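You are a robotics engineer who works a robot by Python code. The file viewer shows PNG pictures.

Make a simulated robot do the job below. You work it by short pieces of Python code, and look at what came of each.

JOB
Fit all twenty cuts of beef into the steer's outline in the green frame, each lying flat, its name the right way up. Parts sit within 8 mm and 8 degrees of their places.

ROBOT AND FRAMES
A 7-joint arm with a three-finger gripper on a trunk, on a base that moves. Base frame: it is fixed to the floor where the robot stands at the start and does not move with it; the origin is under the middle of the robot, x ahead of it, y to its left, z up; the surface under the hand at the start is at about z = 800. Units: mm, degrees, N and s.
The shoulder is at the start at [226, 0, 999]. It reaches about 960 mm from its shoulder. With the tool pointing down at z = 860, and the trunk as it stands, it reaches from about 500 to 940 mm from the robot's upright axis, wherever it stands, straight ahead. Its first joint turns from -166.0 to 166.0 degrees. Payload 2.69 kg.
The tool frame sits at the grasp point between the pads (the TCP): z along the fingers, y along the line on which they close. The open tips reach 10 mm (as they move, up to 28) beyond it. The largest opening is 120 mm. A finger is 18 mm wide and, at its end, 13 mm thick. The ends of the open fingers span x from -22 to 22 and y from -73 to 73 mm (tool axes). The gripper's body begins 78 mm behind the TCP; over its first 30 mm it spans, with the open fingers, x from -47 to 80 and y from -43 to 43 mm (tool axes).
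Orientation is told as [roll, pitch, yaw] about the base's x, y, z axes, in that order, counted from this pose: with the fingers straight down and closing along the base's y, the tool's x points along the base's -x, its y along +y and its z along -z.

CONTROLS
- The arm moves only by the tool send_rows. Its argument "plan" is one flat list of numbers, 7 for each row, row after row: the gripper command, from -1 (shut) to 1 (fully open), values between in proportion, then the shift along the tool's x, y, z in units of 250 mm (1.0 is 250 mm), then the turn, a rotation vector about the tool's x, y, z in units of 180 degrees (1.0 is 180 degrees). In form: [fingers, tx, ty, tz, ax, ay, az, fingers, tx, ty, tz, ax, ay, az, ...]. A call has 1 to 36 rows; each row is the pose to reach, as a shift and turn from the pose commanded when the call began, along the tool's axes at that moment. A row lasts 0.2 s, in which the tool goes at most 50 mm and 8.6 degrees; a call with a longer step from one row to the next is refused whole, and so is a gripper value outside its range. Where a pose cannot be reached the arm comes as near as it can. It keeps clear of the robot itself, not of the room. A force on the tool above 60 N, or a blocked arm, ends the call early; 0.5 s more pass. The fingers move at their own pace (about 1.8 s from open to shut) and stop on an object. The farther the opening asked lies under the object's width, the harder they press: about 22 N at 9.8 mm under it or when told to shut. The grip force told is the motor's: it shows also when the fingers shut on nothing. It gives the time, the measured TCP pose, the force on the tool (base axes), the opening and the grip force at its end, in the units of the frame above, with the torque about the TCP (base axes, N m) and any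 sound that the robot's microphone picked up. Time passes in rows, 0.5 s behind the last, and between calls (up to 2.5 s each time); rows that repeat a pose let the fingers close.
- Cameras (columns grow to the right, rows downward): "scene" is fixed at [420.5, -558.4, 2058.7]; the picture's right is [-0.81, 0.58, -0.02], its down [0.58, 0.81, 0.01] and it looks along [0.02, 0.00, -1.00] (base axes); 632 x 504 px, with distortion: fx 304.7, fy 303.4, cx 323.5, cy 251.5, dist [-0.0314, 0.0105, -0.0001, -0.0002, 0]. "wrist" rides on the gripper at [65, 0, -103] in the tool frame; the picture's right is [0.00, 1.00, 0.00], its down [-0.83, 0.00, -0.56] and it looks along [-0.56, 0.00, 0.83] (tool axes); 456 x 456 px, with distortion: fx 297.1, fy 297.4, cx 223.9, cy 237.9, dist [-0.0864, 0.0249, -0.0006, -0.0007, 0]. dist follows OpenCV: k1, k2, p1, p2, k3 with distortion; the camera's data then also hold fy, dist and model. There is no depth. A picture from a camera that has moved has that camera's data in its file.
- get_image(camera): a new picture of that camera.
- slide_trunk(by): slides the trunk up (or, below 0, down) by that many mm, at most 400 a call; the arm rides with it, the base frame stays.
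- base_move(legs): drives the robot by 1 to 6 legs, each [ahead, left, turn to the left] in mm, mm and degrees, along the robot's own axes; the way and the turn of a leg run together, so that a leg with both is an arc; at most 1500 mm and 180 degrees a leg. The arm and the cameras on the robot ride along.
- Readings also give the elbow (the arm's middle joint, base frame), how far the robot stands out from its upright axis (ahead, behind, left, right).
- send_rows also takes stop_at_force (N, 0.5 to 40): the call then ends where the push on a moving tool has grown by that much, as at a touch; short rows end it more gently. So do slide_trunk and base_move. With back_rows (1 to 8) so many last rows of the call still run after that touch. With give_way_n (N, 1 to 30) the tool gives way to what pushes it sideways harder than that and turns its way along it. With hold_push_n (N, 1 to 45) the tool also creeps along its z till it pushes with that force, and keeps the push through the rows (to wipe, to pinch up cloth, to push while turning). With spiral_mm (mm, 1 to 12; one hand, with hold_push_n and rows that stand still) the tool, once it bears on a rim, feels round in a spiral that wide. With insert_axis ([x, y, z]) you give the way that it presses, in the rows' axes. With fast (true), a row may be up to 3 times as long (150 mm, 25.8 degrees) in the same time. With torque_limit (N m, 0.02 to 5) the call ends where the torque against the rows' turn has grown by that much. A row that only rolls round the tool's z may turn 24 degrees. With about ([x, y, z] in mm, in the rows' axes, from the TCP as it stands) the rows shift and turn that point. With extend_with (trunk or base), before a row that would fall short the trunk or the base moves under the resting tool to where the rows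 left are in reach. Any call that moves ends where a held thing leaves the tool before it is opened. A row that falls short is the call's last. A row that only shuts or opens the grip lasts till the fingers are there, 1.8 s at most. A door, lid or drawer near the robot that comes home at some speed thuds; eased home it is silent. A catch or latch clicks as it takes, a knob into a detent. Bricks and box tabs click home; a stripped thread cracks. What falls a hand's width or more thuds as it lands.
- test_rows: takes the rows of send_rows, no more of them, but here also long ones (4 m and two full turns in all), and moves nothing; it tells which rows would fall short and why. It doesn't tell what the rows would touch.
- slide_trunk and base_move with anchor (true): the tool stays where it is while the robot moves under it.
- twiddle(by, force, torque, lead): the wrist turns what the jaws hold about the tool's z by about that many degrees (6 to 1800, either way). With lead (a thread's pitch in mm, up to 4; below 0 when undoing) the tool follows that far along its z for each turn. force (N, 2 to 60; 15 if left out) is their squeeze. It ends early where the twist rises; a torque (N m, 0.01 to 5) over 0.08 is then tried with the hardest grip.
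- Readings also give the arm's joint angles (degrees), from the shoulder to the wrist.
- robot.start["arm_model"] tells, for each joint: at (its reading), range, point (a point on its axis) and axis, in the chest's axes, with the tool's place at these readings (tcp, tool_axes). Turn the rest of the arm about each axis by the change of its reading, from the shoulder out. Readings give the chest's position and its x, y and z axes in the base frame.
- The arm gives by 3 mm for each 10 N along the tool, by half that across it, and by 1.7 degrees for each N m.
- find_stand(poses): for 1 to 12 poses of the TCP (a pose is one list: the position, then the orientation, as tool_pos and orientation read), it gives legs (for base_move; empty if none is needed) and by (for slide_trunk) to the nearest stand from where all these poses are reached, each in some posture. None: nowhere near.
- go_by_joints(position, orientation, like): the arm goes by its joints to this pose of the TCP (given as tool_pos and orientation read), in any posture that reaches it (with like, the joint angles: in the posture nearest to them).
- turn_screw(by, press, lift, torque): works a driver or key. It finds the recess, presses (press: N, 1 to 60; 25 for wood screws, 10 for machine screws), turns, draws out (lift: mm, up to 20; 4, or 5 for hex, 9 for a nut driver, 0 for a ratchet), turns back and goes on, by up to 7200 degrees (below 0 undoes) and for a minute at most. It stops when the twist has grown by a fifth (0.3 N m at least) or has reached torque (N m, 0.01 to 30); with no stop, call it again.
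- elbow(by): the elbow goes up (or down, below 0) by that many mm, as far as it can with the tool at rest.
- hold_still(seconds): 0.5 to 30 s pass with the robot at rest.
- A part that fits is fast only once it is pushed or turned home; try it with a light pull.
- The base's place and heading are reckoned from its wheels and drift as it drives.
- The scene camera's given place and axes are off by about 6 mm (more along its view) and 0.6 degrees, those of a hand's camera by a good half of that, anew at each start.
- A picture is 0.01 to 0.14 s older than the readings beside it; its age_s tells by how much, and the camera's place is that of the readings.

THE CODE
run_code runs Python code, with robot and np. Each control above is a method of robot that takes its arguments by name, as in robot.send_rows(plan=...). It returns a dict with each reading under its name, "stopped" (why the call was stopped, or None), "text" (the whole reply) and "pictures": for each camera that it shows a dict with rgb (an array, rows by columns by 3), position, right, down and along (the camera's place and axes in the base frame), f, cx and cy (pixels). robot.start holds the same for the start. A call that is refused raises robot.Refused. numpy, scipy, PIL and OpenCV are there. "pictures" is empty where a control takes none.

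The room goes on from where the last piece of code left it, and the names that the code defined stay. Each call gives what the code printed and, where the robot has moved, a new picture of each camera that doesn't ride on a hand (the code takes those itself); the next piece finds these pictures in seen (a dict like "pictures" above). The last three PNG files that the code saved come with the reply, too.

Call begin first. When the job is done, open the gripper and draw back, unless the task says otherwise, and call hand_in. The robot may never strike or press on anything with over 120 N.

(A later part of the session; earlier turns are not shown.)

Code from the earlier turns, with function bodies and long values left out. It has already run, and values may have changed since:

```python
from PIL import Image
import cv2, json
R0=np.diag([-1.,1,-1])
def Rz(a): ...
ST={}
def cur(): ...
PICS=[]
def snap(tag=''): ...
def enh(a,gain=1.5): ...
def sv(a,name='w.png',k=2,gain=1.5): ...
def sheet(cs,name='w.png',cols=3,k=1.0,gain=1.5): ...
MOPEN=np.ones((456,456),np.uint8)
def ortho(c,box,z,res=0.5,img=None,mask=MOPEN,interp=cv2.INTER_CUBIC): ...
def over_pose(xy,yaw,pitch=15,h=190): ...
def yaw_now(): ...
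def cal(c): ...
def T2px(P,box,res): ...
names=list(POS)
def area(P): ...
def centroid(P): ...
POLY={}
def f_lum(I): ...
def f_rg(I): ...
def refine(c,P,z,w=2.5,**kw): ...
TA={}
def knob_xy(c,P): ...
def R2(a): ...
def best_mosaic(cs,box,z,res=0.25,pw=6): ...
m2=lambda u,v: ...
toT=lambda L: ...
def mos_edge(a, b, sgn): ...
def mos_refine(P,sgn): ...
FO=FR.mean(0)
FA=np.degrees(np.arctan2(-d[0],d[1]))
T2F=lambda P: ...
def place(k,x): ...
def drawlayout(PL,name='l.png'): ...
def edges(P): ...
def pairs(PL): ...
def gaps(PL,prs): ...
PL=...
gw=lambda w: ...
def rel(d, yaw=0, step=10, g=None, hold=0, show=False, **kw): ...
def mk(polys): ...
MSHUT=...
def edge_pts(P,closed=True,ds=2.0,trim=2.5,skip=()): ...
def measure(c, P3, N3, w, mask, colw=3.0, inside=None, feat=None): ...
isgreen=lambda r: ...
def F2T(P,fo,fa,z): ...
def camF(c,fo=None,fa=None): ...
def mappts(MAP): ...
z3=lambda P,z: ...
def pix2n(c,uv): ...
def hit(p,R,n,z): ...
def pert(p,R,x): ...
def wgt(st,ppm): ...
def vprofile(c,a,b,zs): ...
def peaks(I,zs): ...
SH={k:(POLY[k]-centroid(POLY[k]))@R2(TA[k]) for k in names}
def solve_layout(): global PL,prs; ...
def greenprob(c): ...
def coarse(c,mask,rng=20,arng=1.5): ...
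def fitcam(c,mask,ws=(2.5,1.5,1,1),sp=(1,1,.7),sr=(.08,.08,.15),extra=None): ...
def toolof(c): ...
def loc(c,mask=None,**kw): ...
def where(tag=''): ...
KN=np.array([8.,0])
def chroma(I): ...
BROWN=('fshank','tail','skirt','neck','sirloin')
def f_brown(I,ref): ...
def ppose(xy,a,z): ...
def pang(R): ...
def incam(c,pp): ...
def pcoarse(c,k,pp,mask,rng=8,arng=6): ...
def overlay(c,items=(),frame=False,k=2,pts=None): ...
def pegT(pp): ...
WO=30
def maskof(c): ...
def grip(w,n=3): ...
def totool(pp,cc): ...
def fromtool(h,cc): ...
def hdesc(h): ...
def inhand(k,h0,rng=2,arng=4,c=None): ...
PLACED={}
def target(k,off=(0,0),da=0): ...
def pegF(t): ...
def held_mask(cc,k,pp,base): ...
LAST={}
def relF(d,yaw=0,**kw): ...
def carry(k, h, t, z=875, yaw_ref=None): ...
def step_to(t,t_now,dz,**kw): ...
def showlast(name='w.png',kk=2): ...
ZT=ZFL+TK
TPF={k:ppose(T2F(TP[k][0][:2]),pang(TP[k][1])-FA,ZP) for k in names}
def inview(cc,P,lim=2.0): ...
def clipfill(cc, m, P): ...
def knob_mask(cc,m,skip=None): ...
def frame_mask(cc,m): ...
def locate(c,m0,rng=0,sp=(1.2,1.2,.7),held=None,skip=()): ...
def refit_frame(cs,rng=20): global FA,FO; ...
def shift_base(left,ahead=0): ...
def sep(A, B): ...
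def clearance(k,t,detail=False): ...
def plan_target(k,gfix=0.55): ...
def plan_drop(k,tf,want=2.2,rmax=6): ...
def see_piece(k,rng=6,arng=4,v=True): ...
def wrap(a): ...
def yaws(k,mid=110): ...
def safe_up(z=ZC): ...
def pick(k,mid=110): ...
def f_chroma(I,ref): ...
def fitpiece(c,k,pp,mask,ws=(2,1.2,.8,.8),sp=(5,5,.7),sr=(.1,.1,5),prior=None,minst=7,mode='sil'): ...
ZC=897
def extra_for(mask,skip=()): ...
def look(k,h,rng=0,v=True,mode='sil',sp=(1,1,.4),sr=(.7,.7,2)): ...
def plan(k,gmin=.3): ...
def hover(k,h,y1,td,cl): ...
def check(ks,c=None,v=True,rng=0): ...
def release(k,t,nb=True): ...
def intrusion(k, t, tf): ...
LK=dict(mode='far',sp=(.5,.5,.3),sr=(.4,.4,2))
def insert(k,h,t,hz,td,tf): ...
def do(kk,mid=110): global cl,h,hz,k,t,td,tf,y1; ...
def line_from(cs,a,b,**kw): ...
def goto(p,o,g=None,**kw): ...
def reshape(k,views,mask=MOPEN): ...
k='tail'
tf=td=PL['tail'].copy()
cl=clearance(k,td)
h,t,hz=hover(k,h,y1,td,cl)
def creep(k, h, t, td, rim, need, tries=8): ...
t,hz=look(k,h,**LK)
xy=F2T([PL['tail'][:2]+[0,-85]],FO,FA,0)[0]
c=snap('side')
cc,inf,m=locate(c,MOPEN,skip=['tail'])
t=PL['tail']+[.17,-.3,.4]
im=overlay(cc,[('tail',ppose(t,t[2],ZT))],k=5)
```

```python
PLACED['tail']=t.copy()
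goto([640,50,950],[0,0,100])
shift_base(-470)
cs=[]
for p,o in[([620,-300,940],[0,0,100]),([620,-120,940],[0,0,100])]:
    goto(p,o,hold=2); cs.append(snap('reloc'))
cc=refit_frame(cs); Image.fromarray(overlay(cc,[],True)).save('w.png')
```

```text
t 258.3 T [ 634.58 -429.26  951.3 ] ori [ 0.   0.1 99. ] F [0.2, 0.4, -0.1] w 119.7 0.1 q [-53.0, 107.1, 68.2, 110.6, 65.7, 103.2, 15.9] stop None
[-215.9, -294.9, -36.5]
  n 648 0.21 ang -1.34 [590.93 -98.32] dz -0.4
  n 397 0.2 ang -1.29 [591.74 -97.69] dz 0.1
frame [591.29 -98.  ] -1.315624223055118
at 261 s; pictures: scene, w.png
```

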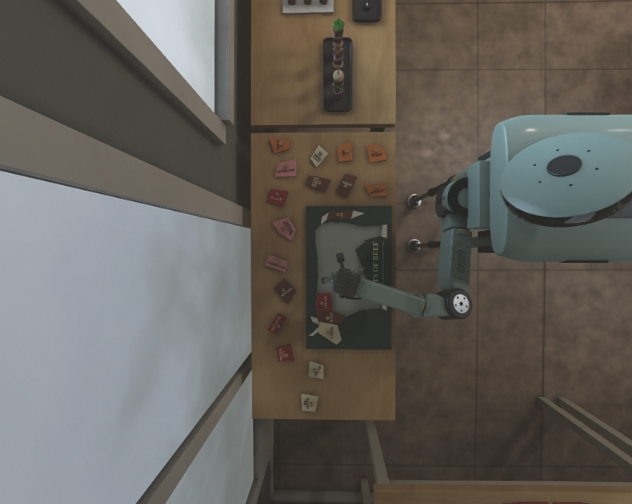

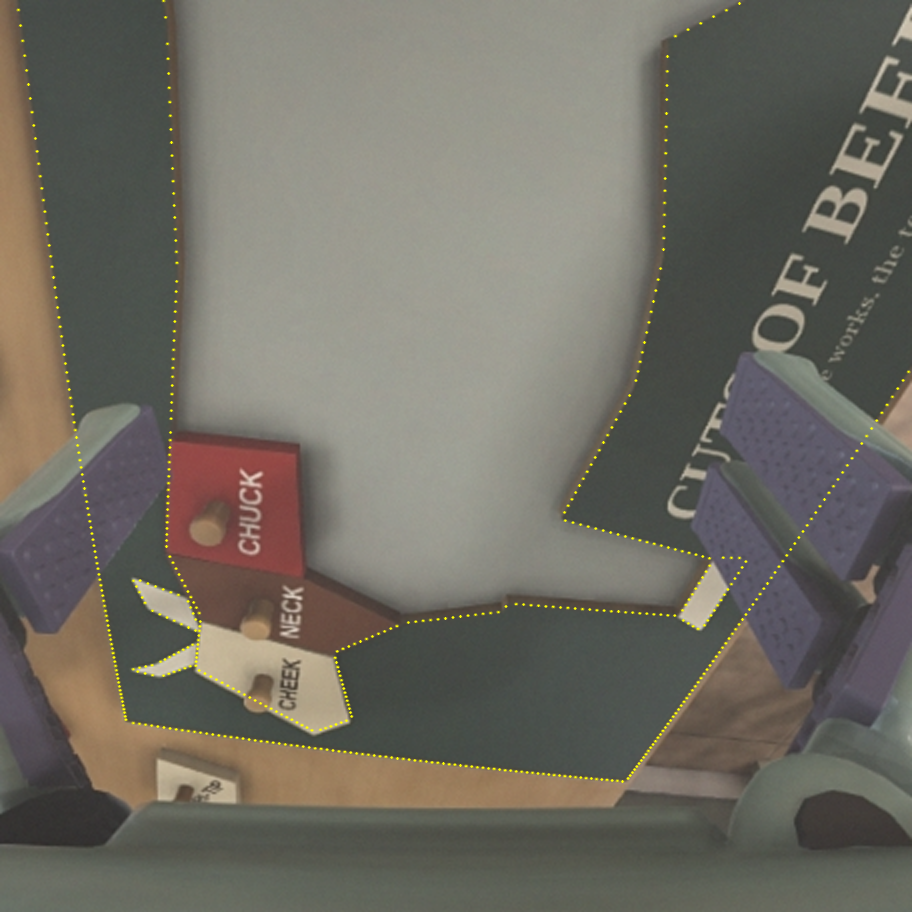

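```python
def plan_drop(k,tf,want=2.2,rmax=18):
    def search(cx,cy,R,st):
        best=None
        for dx in cx+np.arange(-R,R+.01,st):
            for dy in cy+np.arange(-R,R+.01,st):
                r=np.hypot(dx,dy)
                if r>rmax: continue
                cl=clearance(k,tf+[dx,dy,0]); s=min(cl,want)-0.04*r
                if best is None or s>best[0]: best=(s,np.array([dx,dy,0]),cl)
        return best
    bs=[search(*search(0,0,rmax,1.)[1][:2],1.5,.15),search(0,0,2,.15)]; best=max(bs,key=lambda b:b[0])
    return tf+best[1],best[2]
goto1=goto
def goto(p,o,g=None,**kw):
    try: return goto1(p,o,g,**kw)
    except RuntimeError as e:
        if 'fall short' not in str(e): raise
        print('via:',str(e)[:110]); p0,Ra=cur(); y=(yaw_now()+o[2])/2
        goto1([640,(p0[1]+p[1])/2,max(p0[2],p[2])],[0,0,y],g,**kw); return goto1(p,o,g,**kw)
def insert(k,h,t,hz,td,tf):
    r=step_to(t+(td-t)*.5,t,2.0-hz,step=0.7,stop_at_force=3,hold=1)
    t,hz=look(k,h,**LK)
    if hz>5: print('NOT IN'); return None
    if np.linalg.norm(t[:2]-tf[:2])>6:
        r=step_to(tf+(td-tf)*3/np.linalg.norm((td-tf)[:2]),t,0,step=0.7,stop_at_force=3,hold=1); t,hz=look(k,h,**LK)
    for it in range(7):
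        intr=intrusion(k,t,tf); err=np.abs(t[:2]-tf[:2]).max()
        if intr<.35+.05*it and err<1.2+.1*it and LAST['bot'].min()<1.1+.1*it: break
        r=step_to(t+(tf-t)*(1 if it==0 else .7),t,min(0,0.5-LAST['bot'].min()),step=0.5,stop_at_force=3,hold=1)
        t,hz=look(k,h,**LK)
    print('  intrusion %.2f'%intrusion(k,t,tf))
    if hz>2.8: print('NOT DOWN'); return None
    return t
do('fshank',125)
```

```text
plan fshank final [-0.45  0.09 -0.12] drop [15.25 -0.06 -0.12] clear 2.21
pick fshank yaws 207 43 [-40.9, 110.0, 82.6, 100.1, 69.3, 93.7, -89.2]
  fshank peg-tcp [  1.72  -0.32 -88.28] moved [-0.2 -1.2 -0.9] -0.5 n [24, 35, 23, 49] 0.27
  fshank peg-tcp [ -0.34  -0.24 -54.51] moved [ 0.1 -0.4 -1.2] -0.5 n [8, 21, 22, 29] 0.33
Traceback (most recent call last):
  File "code52", line 35, in <module>
    do('fshank',125)
    ~~^^^^^^^^^^^^^^
  File "code43", line 27, in do
    k=kk; tf,td,cl=plan(k); h,y1=pick(k,mid); h,t,hz=hover(k,h,y1,td,cl); a=overlay(LAST['cc'],[(k,LAST['pp'])],True)
                                 ~~~~^^^^^^^
  File "code38", line 55, in pick
    pp,d,inf,cc=see_piece(k,3,1); assert np.abs(d[:2]).max()<4
                ~~~~~~~~~^^^^^^^
  File "code38", line 40, in see_piece
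    assert inf['n']>25 and inf['rms']<.3 and sum(n>3 for n in inf['ne'])>=2,'bad fit'
           ^^^^^^^^^^^^^^^^^^^^^^^^^^^^^^^^^^^^^^^^^^^^^^^^^^^^^^^^^^^^^^^^
AssertionError: bad fit
at 266 s; pictures: scene
```

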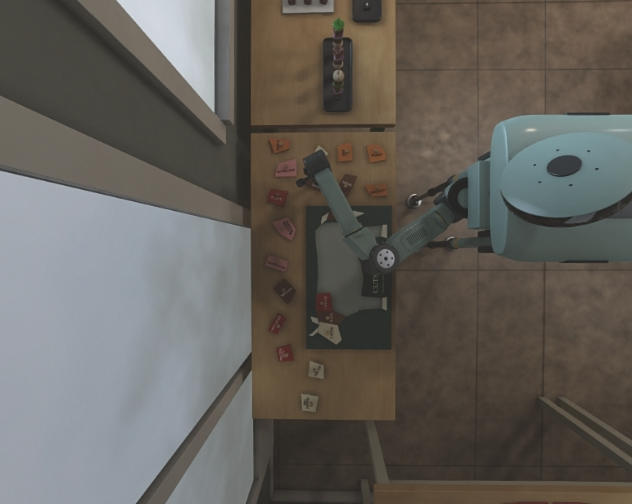

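```python
def showfit(c,k,name='w.png',crop=(250,1350,400,1500)):
    cc=camF(cal(c)); m=maskof(c); pp,inf=fitpiece(cc,k,pcoarse(cc,k,TPF[k],m,4,2),m,sp=(5,5,.8),sr=(.1,.1,5)); print(inf['ne'],inf['rms'],inf['x'])
    im=overlay(cc,[(k,pp)],k=4)
    for u in inf['uv']: cv2.circle(im,(int(u[0]*4+2),int(u[1]*4+2)),2,(255,0,0),-1)
    Image.fromarray(im[crop[0]:crop[1],crop[2]:crop[3]]).save(name)
showfit(PICS[-1],'fshank')
print(SH['fshank'],(POLY['fshank']-centroid(POLY['fshank']))@R2(TA['fshank']))
```

```text
[8, 21, 22, 29] 0.33 [ 0.27  0.83 -1.24 -0.   -0.02 -0.48]
[[ 36.9  -29.21]
 [ 46.27  28.76]
 [-47.19  19.57]
 [-47.25 -20.77]] [[ 36.67 -29.39]
 [ 46.44  28.96]
 [-47.06  19.38]
 [-47.4  -20.36]]
at 266 s; pictures: w.png
```

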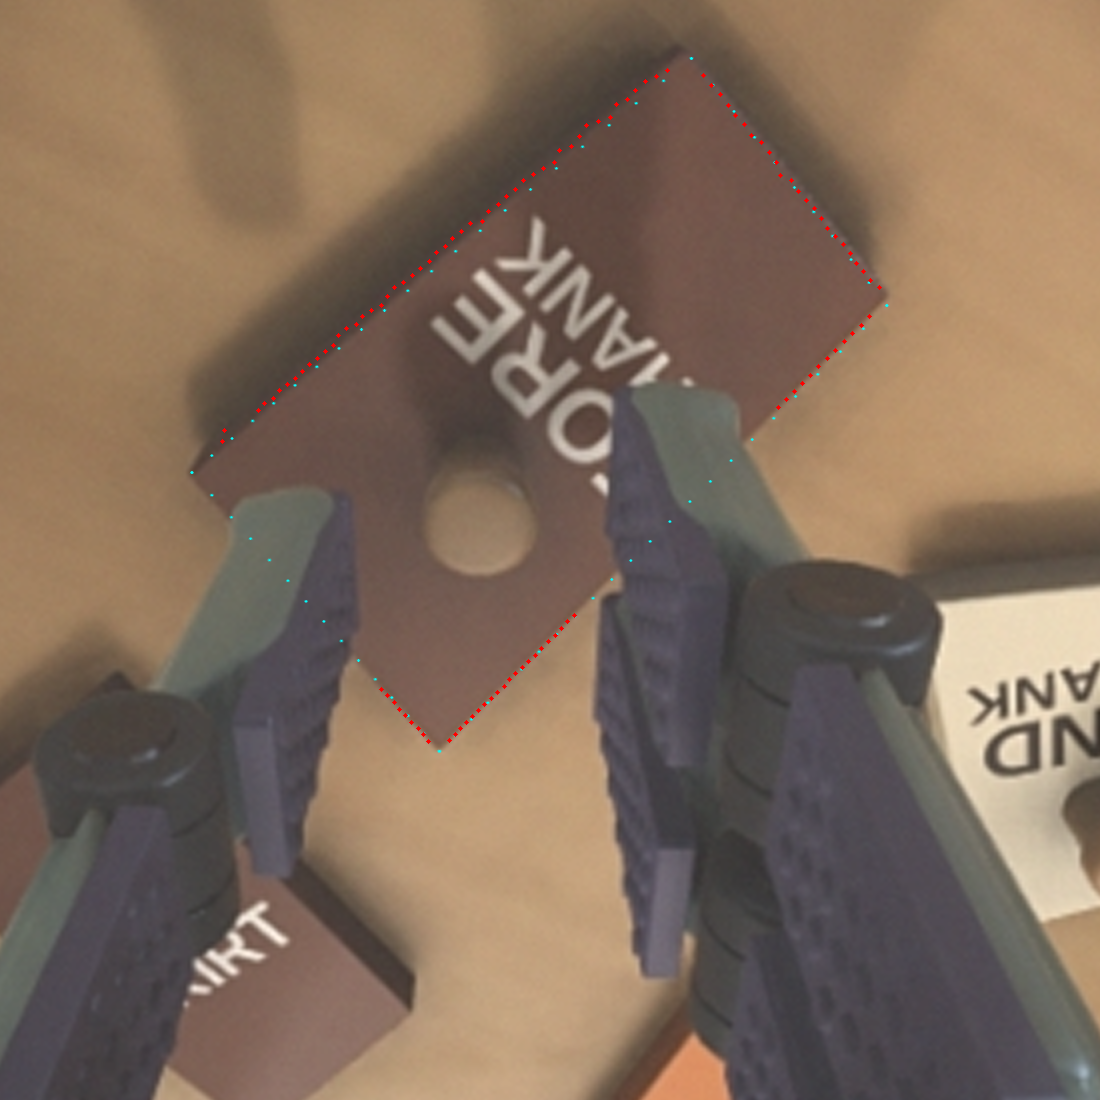

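```python
k='fshank'; safe_up(ZC); vw=[]
for yaw in(190,120):
    xy=F2T([TPF[k][0][:2]],FO,FA,0)[0]; p,o=over_pose(xy,yaw,pitch=20,h=195); goto(p,o,g=1,hold=5); cc=camF(cal(snap('ov2')))
    pp,inf=fitpiece(cc,k,pcoarse(cc,k,TPF[k],MOPEN,4,2),MOPEN,sp=(5,5,.01)); print(inf['ne'],inf['rms']); vw.append((cc,pp))
S=reshape(k,vw); print(S-SH[k]); SH[k]=S
solve_layout_keep=dict(PL); solve_layout(); PL['tail']=solve_layout_keep['tail']
ims=[]
for cc,pp in vw:
    o=enh(ortho(incam(cc,pp),(-55,55,-40,40),0,.125)[0],2.4)
    for q in T2px(SH[k],(-55,55,-40,40),.125): cv2.circle(o,(int(round(q[0])),int(round(q[1]))),2,(0,255,0),-1)
    ims.append(o)
sheet(ims,cols=2,gain=1)
```

```text
[36, 60, 21, 27] 0.18
[35, 60, 19, 33] 0.18
  edge 0 106 [0.06 0.04]
  edge 1 178 [ 0.02 -0.01]
  edge 2 70 [0.12 0.14]
  edge 3 157 [-0.22 -0.05]
[[ 0.07  0.05]
 [ 0.04  0.03]
 [-0.12 -0.03]
 [-0.14  0.24]]
gap [1.42 0.78] 0.1349418839908321 0.1709962945075053
('neck', 4, 'OUT', 1) [0.82 0.05]
at 271 s; pictures: scene, w.png
```

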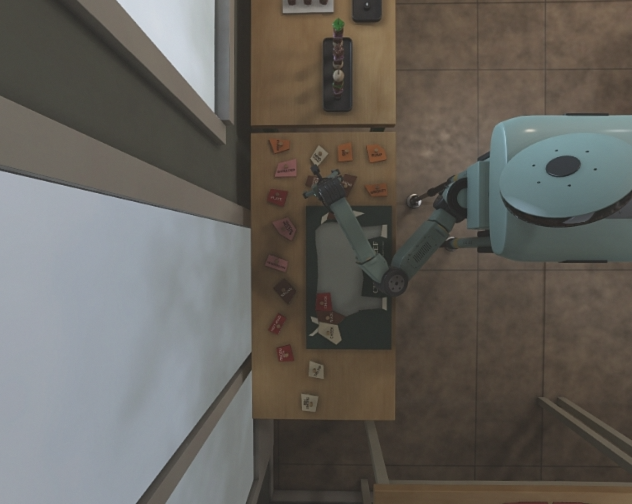

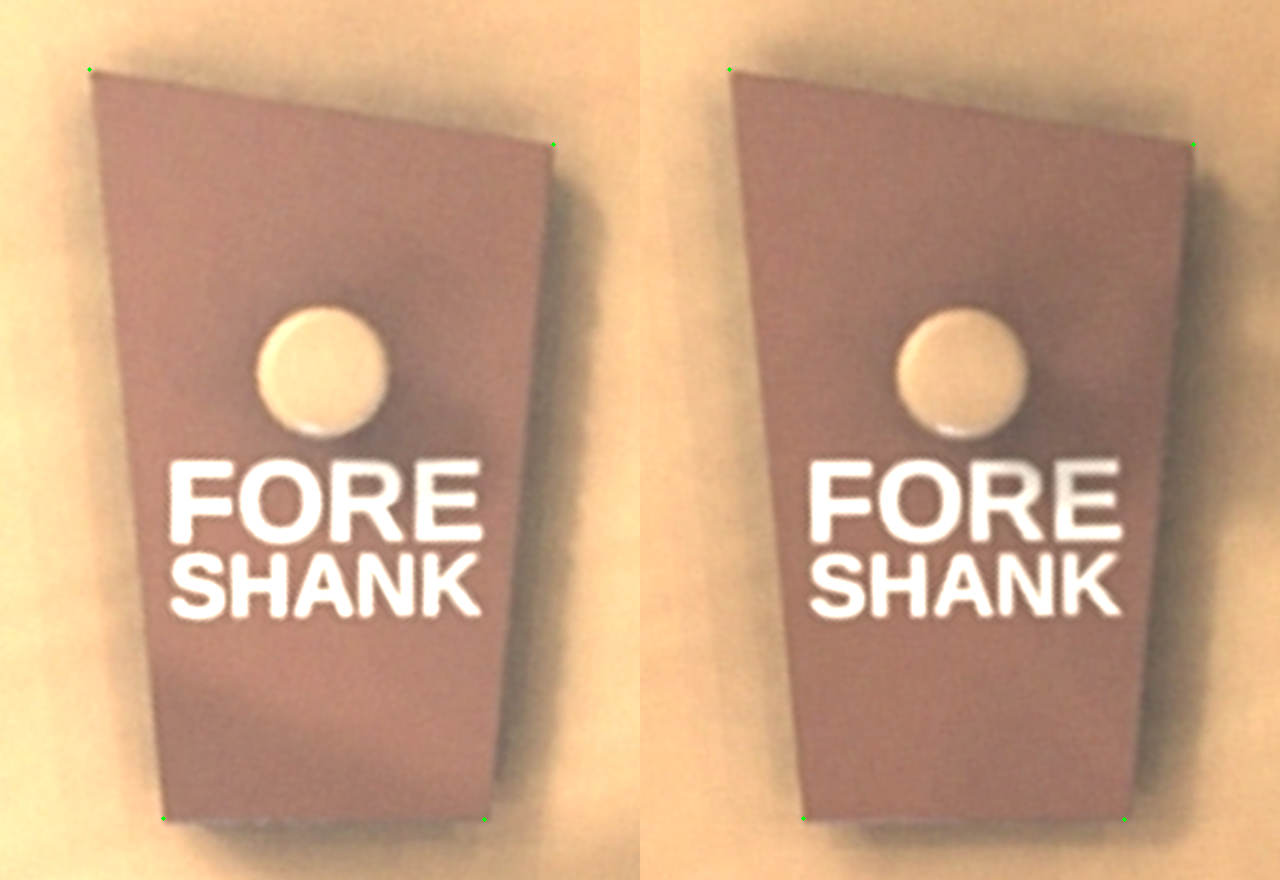

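```python
SH['fshank'][3]+=[0,-.35]; SH['fshank'][1]+=[-.15,-.15]; SH['fshank'][2]+=[0,-.15]
def see_piece(k,rng=6,arng=4,v=True):
    c=snap('pre'+k); cc=camF(cal(c)); m=maskof(c)
    pp=pcoarse(cc,k,TPF[k],m,rng,arng) if rng else TPF[k]
    pp,inf=fitpiece(cc,k,pp,m,sp=(5,5,.8),sr=(.1,.1,5)); tp,tR=toolof(cc); d=pegT(pp)-tp
    if v: print(' ',k,'peg-tcp',d,'moved',(pp[0]-TPF[k][0]).round(1),'%.1f'%(pang(pp[1])-pang(TPF[k][1])),'n',inf['ne'],inf['rms'])
    assert inf['n']>25 and inf['rms']<(.45 if k in BROWN else .3) and sum(n>3 for n in inf['ne'])>=2,'bad fit'
    return pp,d,inf,cc
do('fshank',125)
```

```text
plan fshank final [-0.32  0.17 -0.07] drop [14.38  0.02 -0.07] clear 2.20
pick fshank yaws 207 43 [-40.8, 110.3, 83.3, 100.0, 69.0, 92.8, -88.9]
  fshank peg-tcp [  0.38   0.71 -84.59] moved [ 0.4 -0.3 -0.7] -0.0 n [20, 39, 24, 38] 0.24
  fshank peg-tcp [ -0.31   0.07 -54.08] moved [-0.5  0.5 -1.4] -0.1 n [0, 33, 24, 36] 0.27
  fshank peg-tcp [  0.29   0.53 -35.68] moved [-0.2  0.4 -1. ] -0.3 n [10, 23, 22, 25] 0.35
  fshank peg-tcp [  0.32  -0.99 -30.85] moved [-1.4  0.1 -0.7] -1.0 n [10, 18, 20, 31] 0.27
  width 14.0 21.8 [0.0, -0.1, 0.6]
  in hand peg [ 0.68  0.69 29.73] ang -43.35 tilt(x,y) [-0.89  0.08] [6, 28, 17, 14] 0.2 turn 2.4
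err 3.1 0.2 t 285.3 T [ 611.54 -240.27  896.9 ] ori [  0.1   0.2 124.3] F [-0.5, 0.7, -0.1] w 14.0 22.0 q [-80.7, 103.8, 73.5, 115.6, 70.0, 98.2, 15.9] stop None
  d [15.27  0.05  0.23] cl 2.2 bot 48.4..49.8 cam 268 0.09 [-1.  -2.4  0. ] pc [7, 26, 24, 54] 0.08 [-0.1 -0.2  0.2  0.1] F [-0.6, 0.5, -0.1]
  d [13.86  0.09 -0.21] cl 2.2 bot 31.4..32.6 cam 230 0.08 [ 0.1 -0.4  0.4] pc [7, 27, 24, 52] 0.09 [-0.1 -0.3  0.2  0.1] F [-0.2, -0.8, 0.1]
  d [14.67  0.4  -0.92] cl 1.5 bot 18.0..19.7 cam 193 0.08 [0.4 0.2 0.4] pc [8, 23, 19, 21] 0.43 [-0.1  0.3 -0.4 -0.6] F [-1.0, -0.8, -0.2]
  d [14.59  1.01 -0.18] cl 1.4 bot 12.9..16.3 cam 190 0.08 [0.2 0.3 0.7] pc [9, 25, 18, 32] 0.31 [-0.   0.3 -0.4 -0.3] F [-0.2, 0.0, 0.1]
  d [14.9  -0.28  0.36] cl 1.7 bot 1.3..2.9 cam 160 0.07 [ 0.2 -0.6 -0. ] pc [7, 21, 23, 0] 0.22 [-0.1 -0.2  0.1  0.3] F [-0.3, 1.6, -0.7]
  d [2.27 0.54 0.53] cl 0.1 bot 1.7..3.4 cam 177 0.05 [ 0.4 -0.1 -0.6] pc [7, 26, 23, 0] 0.2 [-0.1 -0.1  0.2  0.5] F [0.0, 0.5, -0.9]
  d [-0.53  0.   -0.04] cl 0.1 bot 1.2..2.6 cam 177 0.07 [ 0.7 -0.   0.3] pc [7, 23, 24, 0] 0.13 [-0.   0.   0.1  0.9] F [0.3, 0.3, -0.8]
  intrusion -0.17
  check fshank [0.14 0.19 0.37] chg [0.7 0.2 0.4] [33, 38, 24, 32] 0.32 free z,tilt [ 1.   0.  -1.9] cam 350 0.13
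  gaps {'wall': 0.1}
at 306 s; pictures: scene, fshank.png
```

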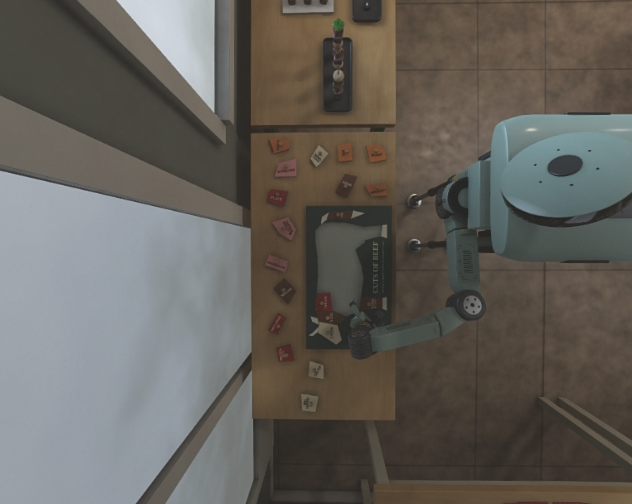

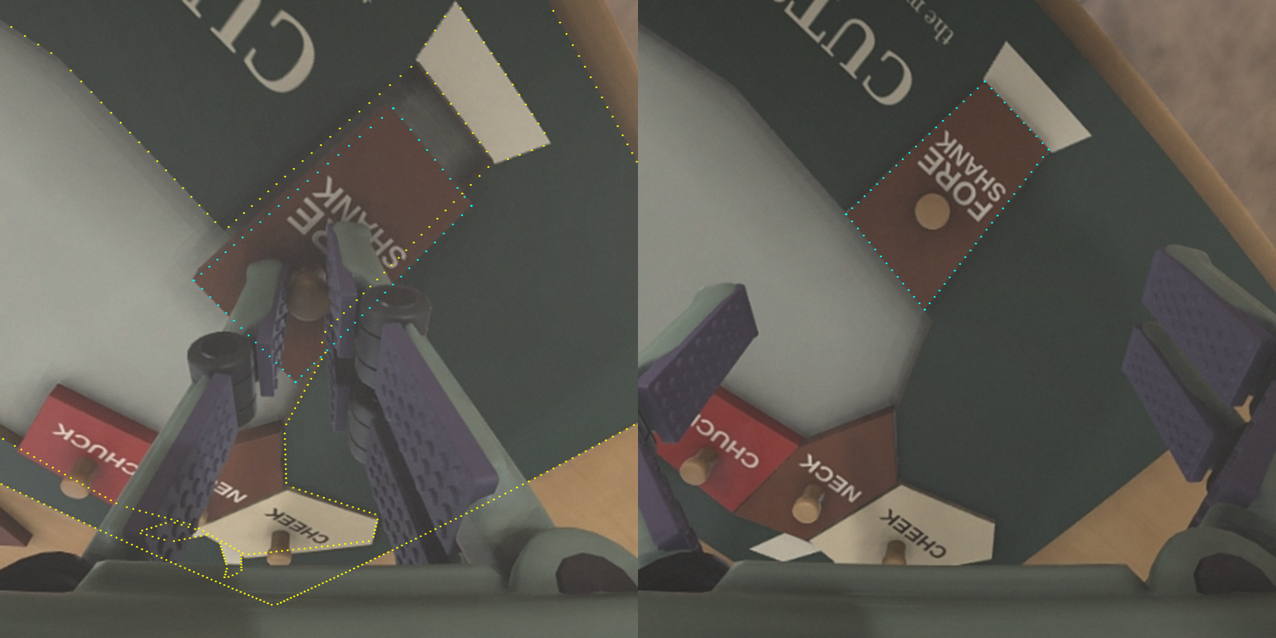

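```python
PLACED['fshank']=PL['fshank']+[0,.15,.2]
TIGHT=dict(sp=(.15,.15,.1),sr=(.1,.1,.2))
def hover(k,h,y1,td,cl):
    safe_up(ZC); p,o=carry(k,h,td,z=ZC,yaw_ref=y1); goto(p,o,hold=2); assert np.linalg.norm(cur()[0]-p)<8
    t,hz=look(k,h,rng=4,sp=(1,1,.3),sr=(.5,.5,2)); assert LAST['inf']['n']>60 and np.abs(t-td).max()<9
    cand=[(LAST['pi']['rms']+(LAST['pi']['n']<30),LAST['h'])]
    step_to(td,t,33-hz,hold=1)
    t,hz=look(k,h,sp=(1,1,.3),sr=(.5,.5,2)); assert np.abs(t-td).max()<3.5
    cand.append((LAST['pi']['rms']+(LAST['pi']['n']<30),LAST['h'])); q,hb=min(cand,key=lambda c:c[0])
    if q<.2: h=hb
    r=step_to(td,t,17-hz,hold=1,step=3,stop_at_force=4); assert not r['stopped']
    for it in range(7):
        t,hz=look(k,h,**TIGHT)
        if clearance(k,t)>min(1.3,cl-.35-.03*it) and LAST['bot'].min()<13.2: break
        step_to(t+(td-t)*.75,t,min(0,max(-4,(12.2 if it==0 else 11.4)-LAST['bot'].min())),hold=2,step=1)
    else: t,hz=look(k,h,**TIGHT)
    return h,t,hz
do('brisket',110)
```

```text
plan brisket final [-0.38 -0.41  0.13] drop [ 1.42 -1.57  0.13] clear 2.28
err 3.1 0.2 t 309.6 T [ 469.98 -464.53  895.8 ] ori [ 0.  -0.1 70.2] F [-0.6, -0.5, 0.8] w 29.6 0.0 q [-59.4, 110.2, 63.3, 140.7, 57.1, 90.2, 22.4] stop None
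pick brisket yaws 70 150 [-59.4, 110.2, 63.3, 140.7, 57.1, 90.2, 22.4]
  brisket peg-tcp [ -0.8    1.78 -83.65] moved [-0.9 -0.7  0.8] -0.1 n [18, 14, 56, 10] 0.07
  brisket peg-tcp [  1.01   0.69 -53.33] moved [0.8 0.5 0.1] -0.0 n [17, 7, 50, 8] 0.07
  brisket peg-tcp [  0.48  -1.06 -36.53] moved [-0.1 -0.6  0.4] 0.1 n [10, 5, 42, 10] 0.1
  brisket peg-tcp [  0.53   0.48 -30.75] moved [ 0.1 -0.8  0.6] 0.2 n [8, 3, 32, 10] 0.11
  width 14.0 21.6 [-1.2, 0.1, 0.0]
  in hand peg [ 2.04 -0.83 29.66] ang -152.15 tilt(x,y) [0.33 1.08] [0, 21, 38, 12] 0.06 turn -1.7
  d [ 3.56 -0.98  0.31] cl 0.9 bot 46.3..48.4 cam 230 0.21 [ 2.9 -3.7  0.1] pc [0, 19, 39, 11] 0.06 [ 0.1  0.   0.3 -0.2] F [0.7, 0.3, -0.2]
  d [ 0.84 -1.77  0.26] cl 1.8 bot 32.3..34.5 cam 181 0.12 [-0.6  0.3 -0.2] pc [0, 17, 38, 11] 0.04 [ 0.1  0.   0.2 -0.2] F [0.2, 0.3, -0.1]
  d [-0.12 -0.79 -0.2 ] cl 0.4 bot 16.9..19.0 cam 142 0.13 [-0.4 -0.5  0.5] pc [0, 17, 2, 11] 0.04 [ 0.  -0.   0.   0.1] F [0.4, -0.2, -0.1]
  d [ 0.97 -0.72  0.33] cl 1.6 bot 12.3..14.5 cam 133 0.12 [-0.3  0.  -0.4] pc [0, 19, 0, 11] 0.05 [-0.  -0.   0.   0.1] F [0.3, -0.7, -0.6]
t 328.4 T [583.19  10.22 854.  ] ori [  0.2  -0.2 151.2] F [0.5, -0.3, 0.1] w 13.4 21.7 q [-96.2, 101.1, 83.1, 94.5, 78.3, 96.1, 27.9] stop stopped in row 17: the force on the tool changed by as much as was asked; the commanded pose now lies on the row's line, as far along as the tool got
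  d [ 1.36 -2.4   1.09] cl 2.1 bot 4.4..6.3 cam 111 0.13 [0.6 0.3 0.4] pc [0, 20, 0, 5] 0.09 [ 0.1 -0.7 -0.   0.9] F [0.5, -0.3, 0.1]
NOT IN
Traceback (most recent call last):
  File "code56", line 19, in <module>
    do('brisket',110)
    ~~^^^^^^^^^^^^^^^
  File "code43", line 29, in do
    if t is None: showlast(); raise RuntimeError('insert failed')
                              ^^^^^^^^^^^^^^^^^^^^^^^^^^^^^^^^^^^
RuntimeError: insert failed
at 328 s; pictures: scene, w.png
```

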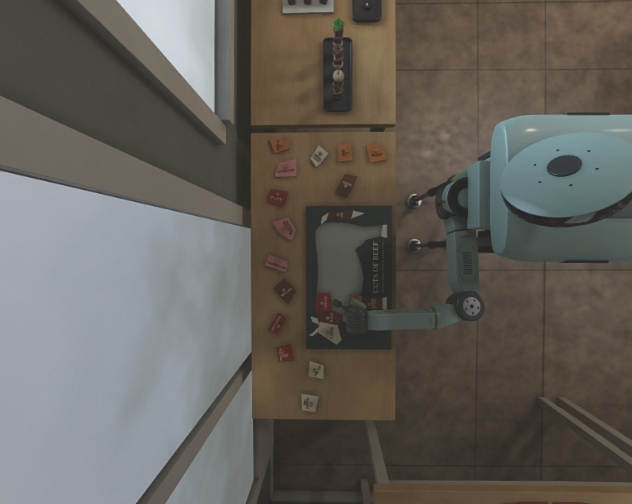

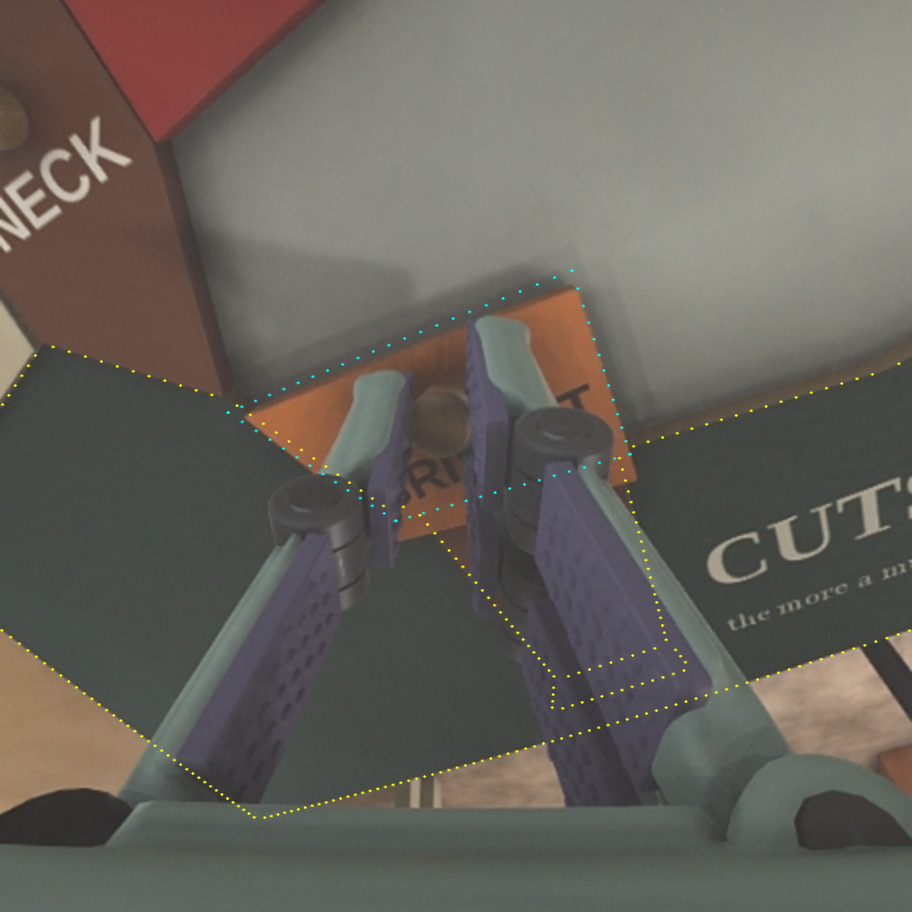

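```python
DARK=tuple(n for n in names if n not in('cheek','hshank','tritip','sribs'))
def f_chroma(I,ref): d=chroma(I)-chroma(ref); return 200*np.sqrt(d[...,0]**2+.25*d[...,1]**2)
rel([0,0,18],step=3); relF([35,-90,0],step=15,hold=2)
c=snap('tilt'); cc,inf,m=locate(c,MSHUT,held=(k,h))
hh=(h[0]+np.array([-2,1.5,.6]),h[1]); pp=pcoarse(cc,k,fromtool(hh,cc),MSHUT,4,4)
pp,pi=fitpiece(cc,k,pp,MSHUT,ws=(2.5,2,1.5,1,1),sp=(2,2,1),sr=(6,6,5)); print(hdesc(totool(pp,cc)),pi['ne'],pi['rms'])
ch=[c_ for c_ in PICS if c_['tag']=='handbrisket'][-1]
sheet([cv2.resize(enh(ch['rgb']),None,fx=3,fy=3,interpolation=cv2.INTER_CUBIC)[300:1000,300:1050],overlay(cc,[(k,pp)],k=3)[300:1000,300:1050]],cols=2,gain=1)
```

```text
code30:7: RuntimeWarning: invalid value encountered in log
  def chroma(I): I=np.asarray(I,float)+3; return np.stack([np.log(I[...,0]/I[...,1]),np.log(I[...,1]/I[...,2])],-1)
peg [-1.68  1.71 31.13] ang -152.36 tilt(x,y) [10.75 -2.18] [2, 11, 19, 10] 0.05
at 332 s; pictures: scene, w.png
```

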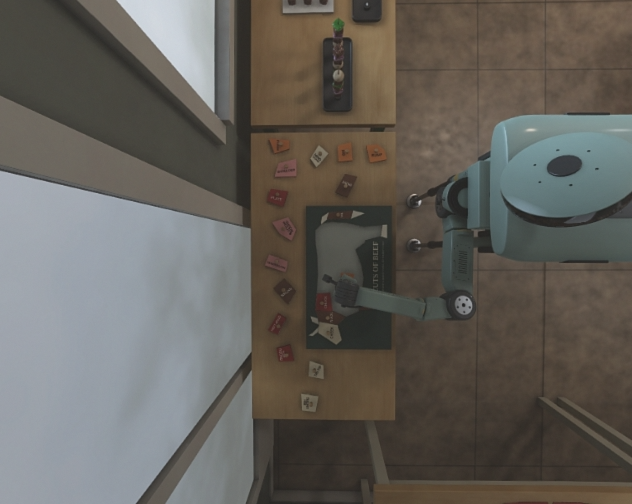

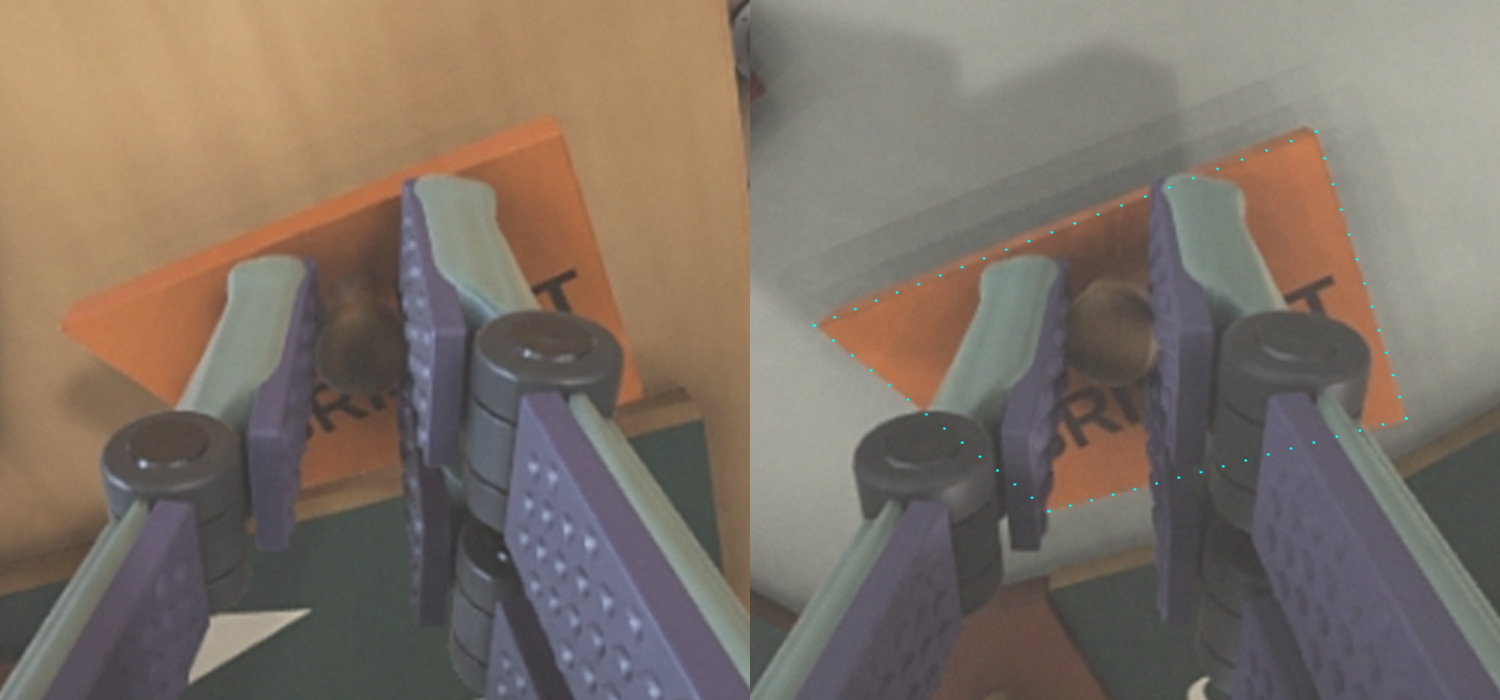

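```python
def chroma(I): I=np.maximum(np.asarray(I,float),0)+3; return np.stack([np.log(I[...,0]/I[...,1]),np.log(I[...,1]/I[...,2])],-1)
tp,tR=toolof(cc); tnow=np.r_[pp[0][:2],pang(pp[1])]; print(tp,clearance(k,tnow,True))
assert clearance(k,tnow)>8
rel([0,0,858-tp[2]],step=2,stop_at_force=4)
rel([0,0,-8.2],step=.6,stop_at_force=4,show=True)
grip(WO,4); rel([0,0,24],step=4)
TPF[k]=ppose(tnow,tnow[2],ZT)
PEG0=np.array([0.1,0.7])
def pick(k,mid=110,y0=None):
    ya,y1=yaws(k,mid)
    if y0 is None: y0=ya
    else: y1+=y0-ya
    z0=TPF[k][0][2]; p=F2T([pegT(TPF[k])[:2]],FO,FA,ZC)[0]; safe_up(ZC)
    goto(p,[0,0,y0],g=gw(WO),hold=2); print('pick',k,'yaws %.0f %.0f'%(y0,y1),ST['joint angles'])
    assert np.linalg.norm(cur()[0]-p)<8 and abs(ST['width']-WO)<3
    pp,d,inf,cc=see_piece(k,8,4); TPF[k]=ppose(pp[0],pang(pp[1]),z0)
    relF([d[0],d[1],d[2]+56],hold=1)
    pp,d,inf,cc=see_piece(k,3,1,v=False); assert np.abs(d[:2]).max()<4
    r=relF([d[0],d[1],d[2]+36],step=3,stop_at_force=4); assert not r['stopped']
    pp,d,inf,cc=see_piece(k,0,v=False); assert np.abs(d[:2]).max()<3
    r=relF([d[0]*.7,d[1]*.7,d[2]+30.6],step=1.5,stop_at_force=4,hold=1)
    pp,d,inf,cc=see_piece(k,0); h0=totool(pp,cc)
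    grip(0); print('  width',ST['width'],ST['gripper_force'],ST['ft_force']); assert 11<ST['width']<16
    rel([0,0,6],step=2); rel([0,0,42],step=15,hold=2)
    c=snap('hand'+k); cc=camF(cal(c)); best=None
    for a in np.arange(-6,6.1,1.5):
        R=R0@Rz(pang(R0@h0[1])+a); hh=(np.r_[PEG0,h0[0][2]-.4]-R@np.r_[KN,0],R)
        pp,inf=fitpiece(cc,k,fromtool(hh,cc),MSHUT,ws=(1.3,1,.8),sp=(.6,.6,.4),sr=(.6,.6,3))
        if best is None or inf['n']-20*inf['rms']>best[0]: best=(inf['n']-20*inf['rms'],pp,inf)
    _,pp,inf=best; h=totool(pp,cc)
    print('  in hand',hdesc(h),inf['ne'],inf['rms'],'turn %.1f'%wrap(pang(R0@h[1])-pang(R0@h0[1])))
    LAST.update(cc=cc,pp=pp,pickim=overlay(cc,[(k,pp)],k=3)[150:1050,250:1150])
    assert inf['n']>25 and inf['rms']<.35 and np.abs((h[0]+h[1]@np.r_[KN,0])[:2]-PEG0).max()<.9,'odd in-hand pose'
    return h,y1
h,y1=pick(k,y0=130); Image.fromarray(LAST['pickim']).save('w.png')
```

```text
[ 23.93  17.92 871.49] {'wall': 37.26222171759971, 'chuck': np.float64(33.27455448011653)}
t 336.8 T [616.48 -80.46 851.3 ] ori [  0.2  -0.2 151.2] F [-0.9, -0.3, 0.4] w 13.4 21.8 q [-90.5, 102.5, 82.9, 102.7, 76.2, 94.2, 14.0] stop stopped in row 14: the force on the tool changed by as much as was asked; the commanded pose now lies on the row's line, as far along as the tool got
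pick brisket yaws 130 130 [-90.7, 103.5, 77.4, 101.2, 74.1, 98.9, 35.4]
  brisket peg-tcp [  3.14   0.44 -77.22] moved [ 1.1  0.4 -0.4] 0.6 n [15, 31, 43, 12] 0.12
  brisket peg-tcp [  0.61   0.53 -30.04] moved [ 0.7 -0.3 -0.3] -0.0 n [8, 27, 15, 12] 0.07
  width 13.9 22.0 [-0.1, 0.5, -0.6]
  in hand peg [-0.16  0.63 29.85] ang -130.65 tilt(x,y) [-0.47 -0.09] [4, 31, 31, 6] 0.06 turn -0.2
at 349 s; pictures: scene, w.png
```

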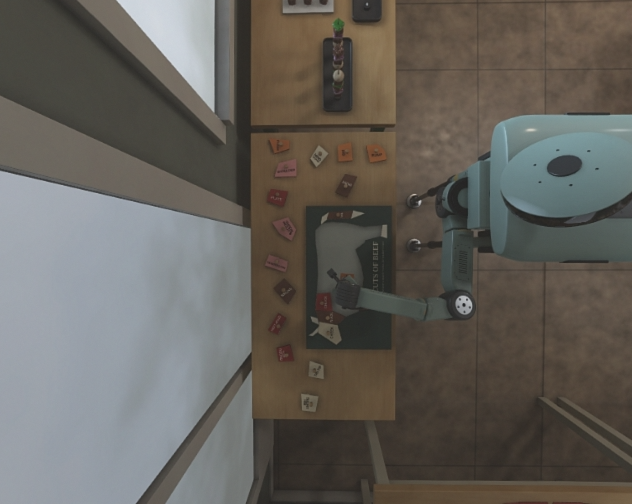

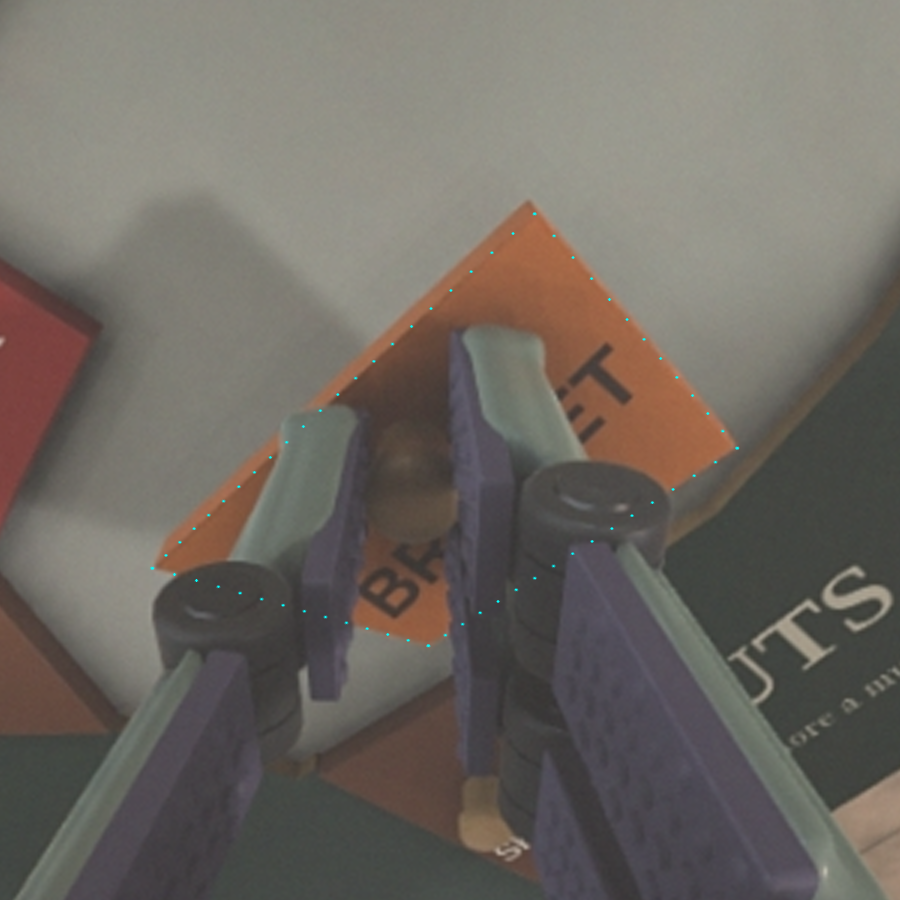

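```python
plan_drop.__defaults__=(3.0,18)
def hover(k,h,y1,td,cl):
    safe_up(ZC); p,o=carry(k,h,td,z=ZC,yaw_ref=y1); goto(p,o,hold=2); assert np.linalg.norm(cur()[0]-p)<8
    kw=dict(sp=(.6,.6,.3),sr=(.5,.5,2)); okp=lambda h:np.abs((h[0]+h[1]@np.r_[KN,0])[:2]-PEG0).max()<.8
    t,hz=look(k,h,rng=4,**kw); assert LAST['inf']['n']>60 and np.abs(t-td).max()<9
    cand=[(LAST['pi']['rms']+(LAST['pi']['n']<30)+(not okp(LAST['h'])),LAST['h'])]
    step_to(td,t,33-hz,hold=1)
    t,hz=look(k,h,**kw); assert np.abs(t-td).max()<3.5
    cand.append((LAST['pi']['rms']+(LAST['pi']['n']<30)+(not okp(LAST['h'])),LAST['h'])); q,hb=min(cand,key=lambda c:c[0])
    if q<.2: h=hb
    r=step_to(td,t,17-hz,hold=1,step=3,stop_at_force=4); assert not r['stopped']
    for it in range(7):
        t,hz=look(k,h,**TIGHT)
        if clearance(k,t)>min(1.9,cl-.35-.03*it) and LAST['bot'].min()<13.2: break
        step_to(t+(td-t)*.75,t,min(0,max(-4,(12.2 if it==0 else 11.4)-LAST['bot'].min())),hold=2,step=1)
    else: t,hz=look(k,h,**TIGHT)
    return h,t,hz
def put():
    global h,t,hz
    h,t,hz=hover(k,h,y1,td,cl); a=overlay(LAST['cc'],[(k,LAST['pp'])],True)
    t=insert(k,h,t,hz,td,tf)
    if t is None: showlast(); raise RuntimeError('insert failed')
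    release(k,t); sheet([a,LAST['chkim']],k+'.png',cols=2,k=.7,gain=1)
def do(kk,mid=110):
    global k,h,td,tf,y1,cl
    k=kk; tf,td,cl=plan(k); h,y1=pick(k,mid); put()
tf,td,cl=plan(k); put()
```

```text
plan brisket final [-0.38 -0.56  0.13] drop [ 2.02 -2.72  0.13] clear 3.01
  d [ 0.6  -2.14  0.53] cl 1.5 bot 48.1..49.2 cam 279 0.15 [-1.7 -2.4 -0.3] pc [3, 28, 28, 0] 0.16 [-0.1 -0.2  0.1  0.4] F [-1.2, 0.4, 0.1]
  d [ 4.08 -3.    0.14] cl 2.6 bot 33.5..34.2 cam 258 0.1 [-0.5 -0.1  0.1] pc [4, 30, 27, 6] 0.15 [-0.  -0.2  0.2  0.5] F [-0.2, 0.2, 0.6]
  d [ 2.04 -3.06  0.03] cl 3.0 bot 16.5..17.3 cam 222 0.12 [-0.7  0.1 -0.3] pc [4, 30, 25, 6] 0.15 [ 0.1 -0.1  0.  -0.1] F [-0.4, 0.5, -0.7]
  d [ 2.92 -3.52 -0.11] cl 3.5 bot 11.8..12.6 cam 218 0.1 [-0.  -0.1 -0.7] pc [2, 31, 29, 5] 0.16 [ 0.2 -0.1  0.  -0.3] F [-0.6, 0.2, 0.4]
  d [ 1.51 -2.13  0.15] cl 2.5 bot 2.4..3.2 cam 197 0.12 [0.6 0.1 0.2] pc [] 9 [0. 0. 0. 0.] F [0.1, -0.9, -0.7]
  d [ 0.51 -1.1   0.14] cl 1.3 bot 0.3..1.1 cam 193 0.11 [ 0.2  0.2 -0.5] pc [] 9 [0. 0. 0. 0.] F [0.3, -0.3, 1.1]
  d [-0.55 -0.74  0.12] cl 0.2 bot 0.3..1.2 cam 191 0.12 [-0.2  0.3  0.3] pc [] 9 [0. 0. 0. 0.] F [0.2, -2.0, 0.5]
  intrusion 0.20
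  check brisket [-0.4  -0.72  0.07] chg [ 0.2  0.  -0.1] [41, 31, 56, 31] 0.08 free z,tilt [ 0.3  0.2 -0.3] cam 350 0.15
  check fshank [-3.29  0.2   0.12] chg [-3.3  0.1 -0.1] [0, 52, 0, 35] 0.23 free z,tilt [0.6 0.1 0.7] cam 350 0.15
  gaps {'wall': 0.3, 'neck': 3.0, 'fshank': 1.1}
at 365 s; pictures: scene, brisket.png
```

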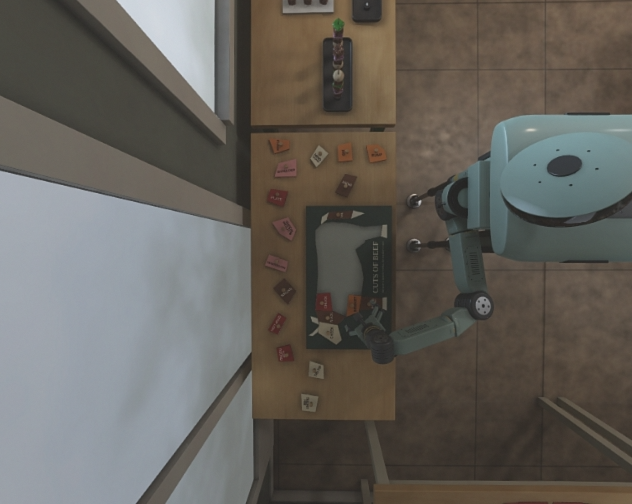

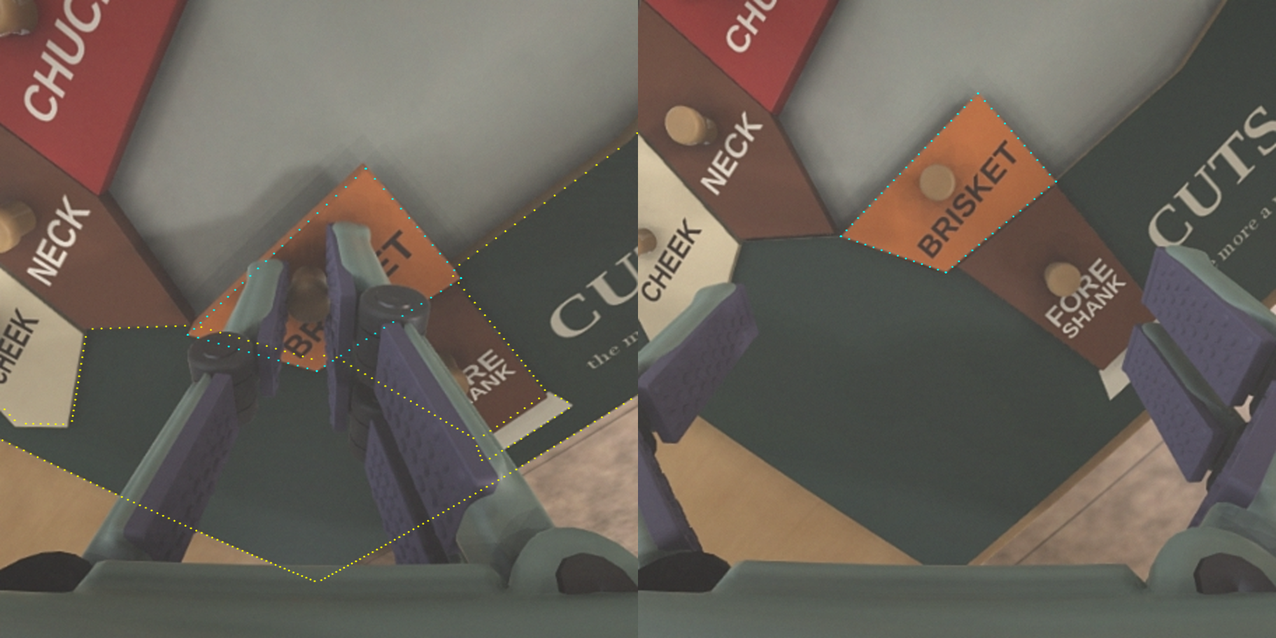

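```python
do('shoulder',105)
```

```text
plan shoulder final [-0.25  0.06  0.29] drop [ -0.11 -15.61   0.29] clear 3.02
pick shoulder yaws 64 146 [-14.6, 104.9, 87.9, 58.1, 78.0, 99.8, 70.3]
  shoulder peg-tcp [ -1.05   1.27 -86.83] moved [-0.7  0.5 -0.5] -0.1 n [29, 46, 7, 28] 0.11
  shoulder peg-tcp [  0.34  -0.7  -30.51] moved [ 0.2  0.4 -1.9] 0.1 n [16, 29, 0, 28] 0.14
  width 14.0 21.5 [0.3, 0.1, -0.2]
  in hand peg [ 1.58  0.45 29.47] ang -147.56 tilt(x,y) [0.15 0.25] [36, 47, 8, 4] 0.14 turn 0.4
Traceback (most recent call last):
  File "code60", line 1, in <module>
    do('shoulder',105)
    ~~^^^^^^^^^^^^^^^^
  File "code59", line 27, in do
    k=kk; tf,td,cl=plan(k); h,y1=pick(k,mid); put()
                                 ~~~~^^^^^^^
  File "code58", line 34, in pick
    assert inf['n']>25 and inf['rms']<.35 and np.abs((h[0]+h[1]@np.r_[KN,0])[:2]-PEG0).max()<.9,'odd in-hand pose'
           ^^^^^^^^^^^^^^^^^^^^^^^^^^^^^^^^^^^^^^^^^^^^^^^^^^^^^^^^^^^^^^^^^^^^^^^^^^^^^^^^^^^^
AssertionError: odd in-hand pose
at 377 s; pictures: scene
```

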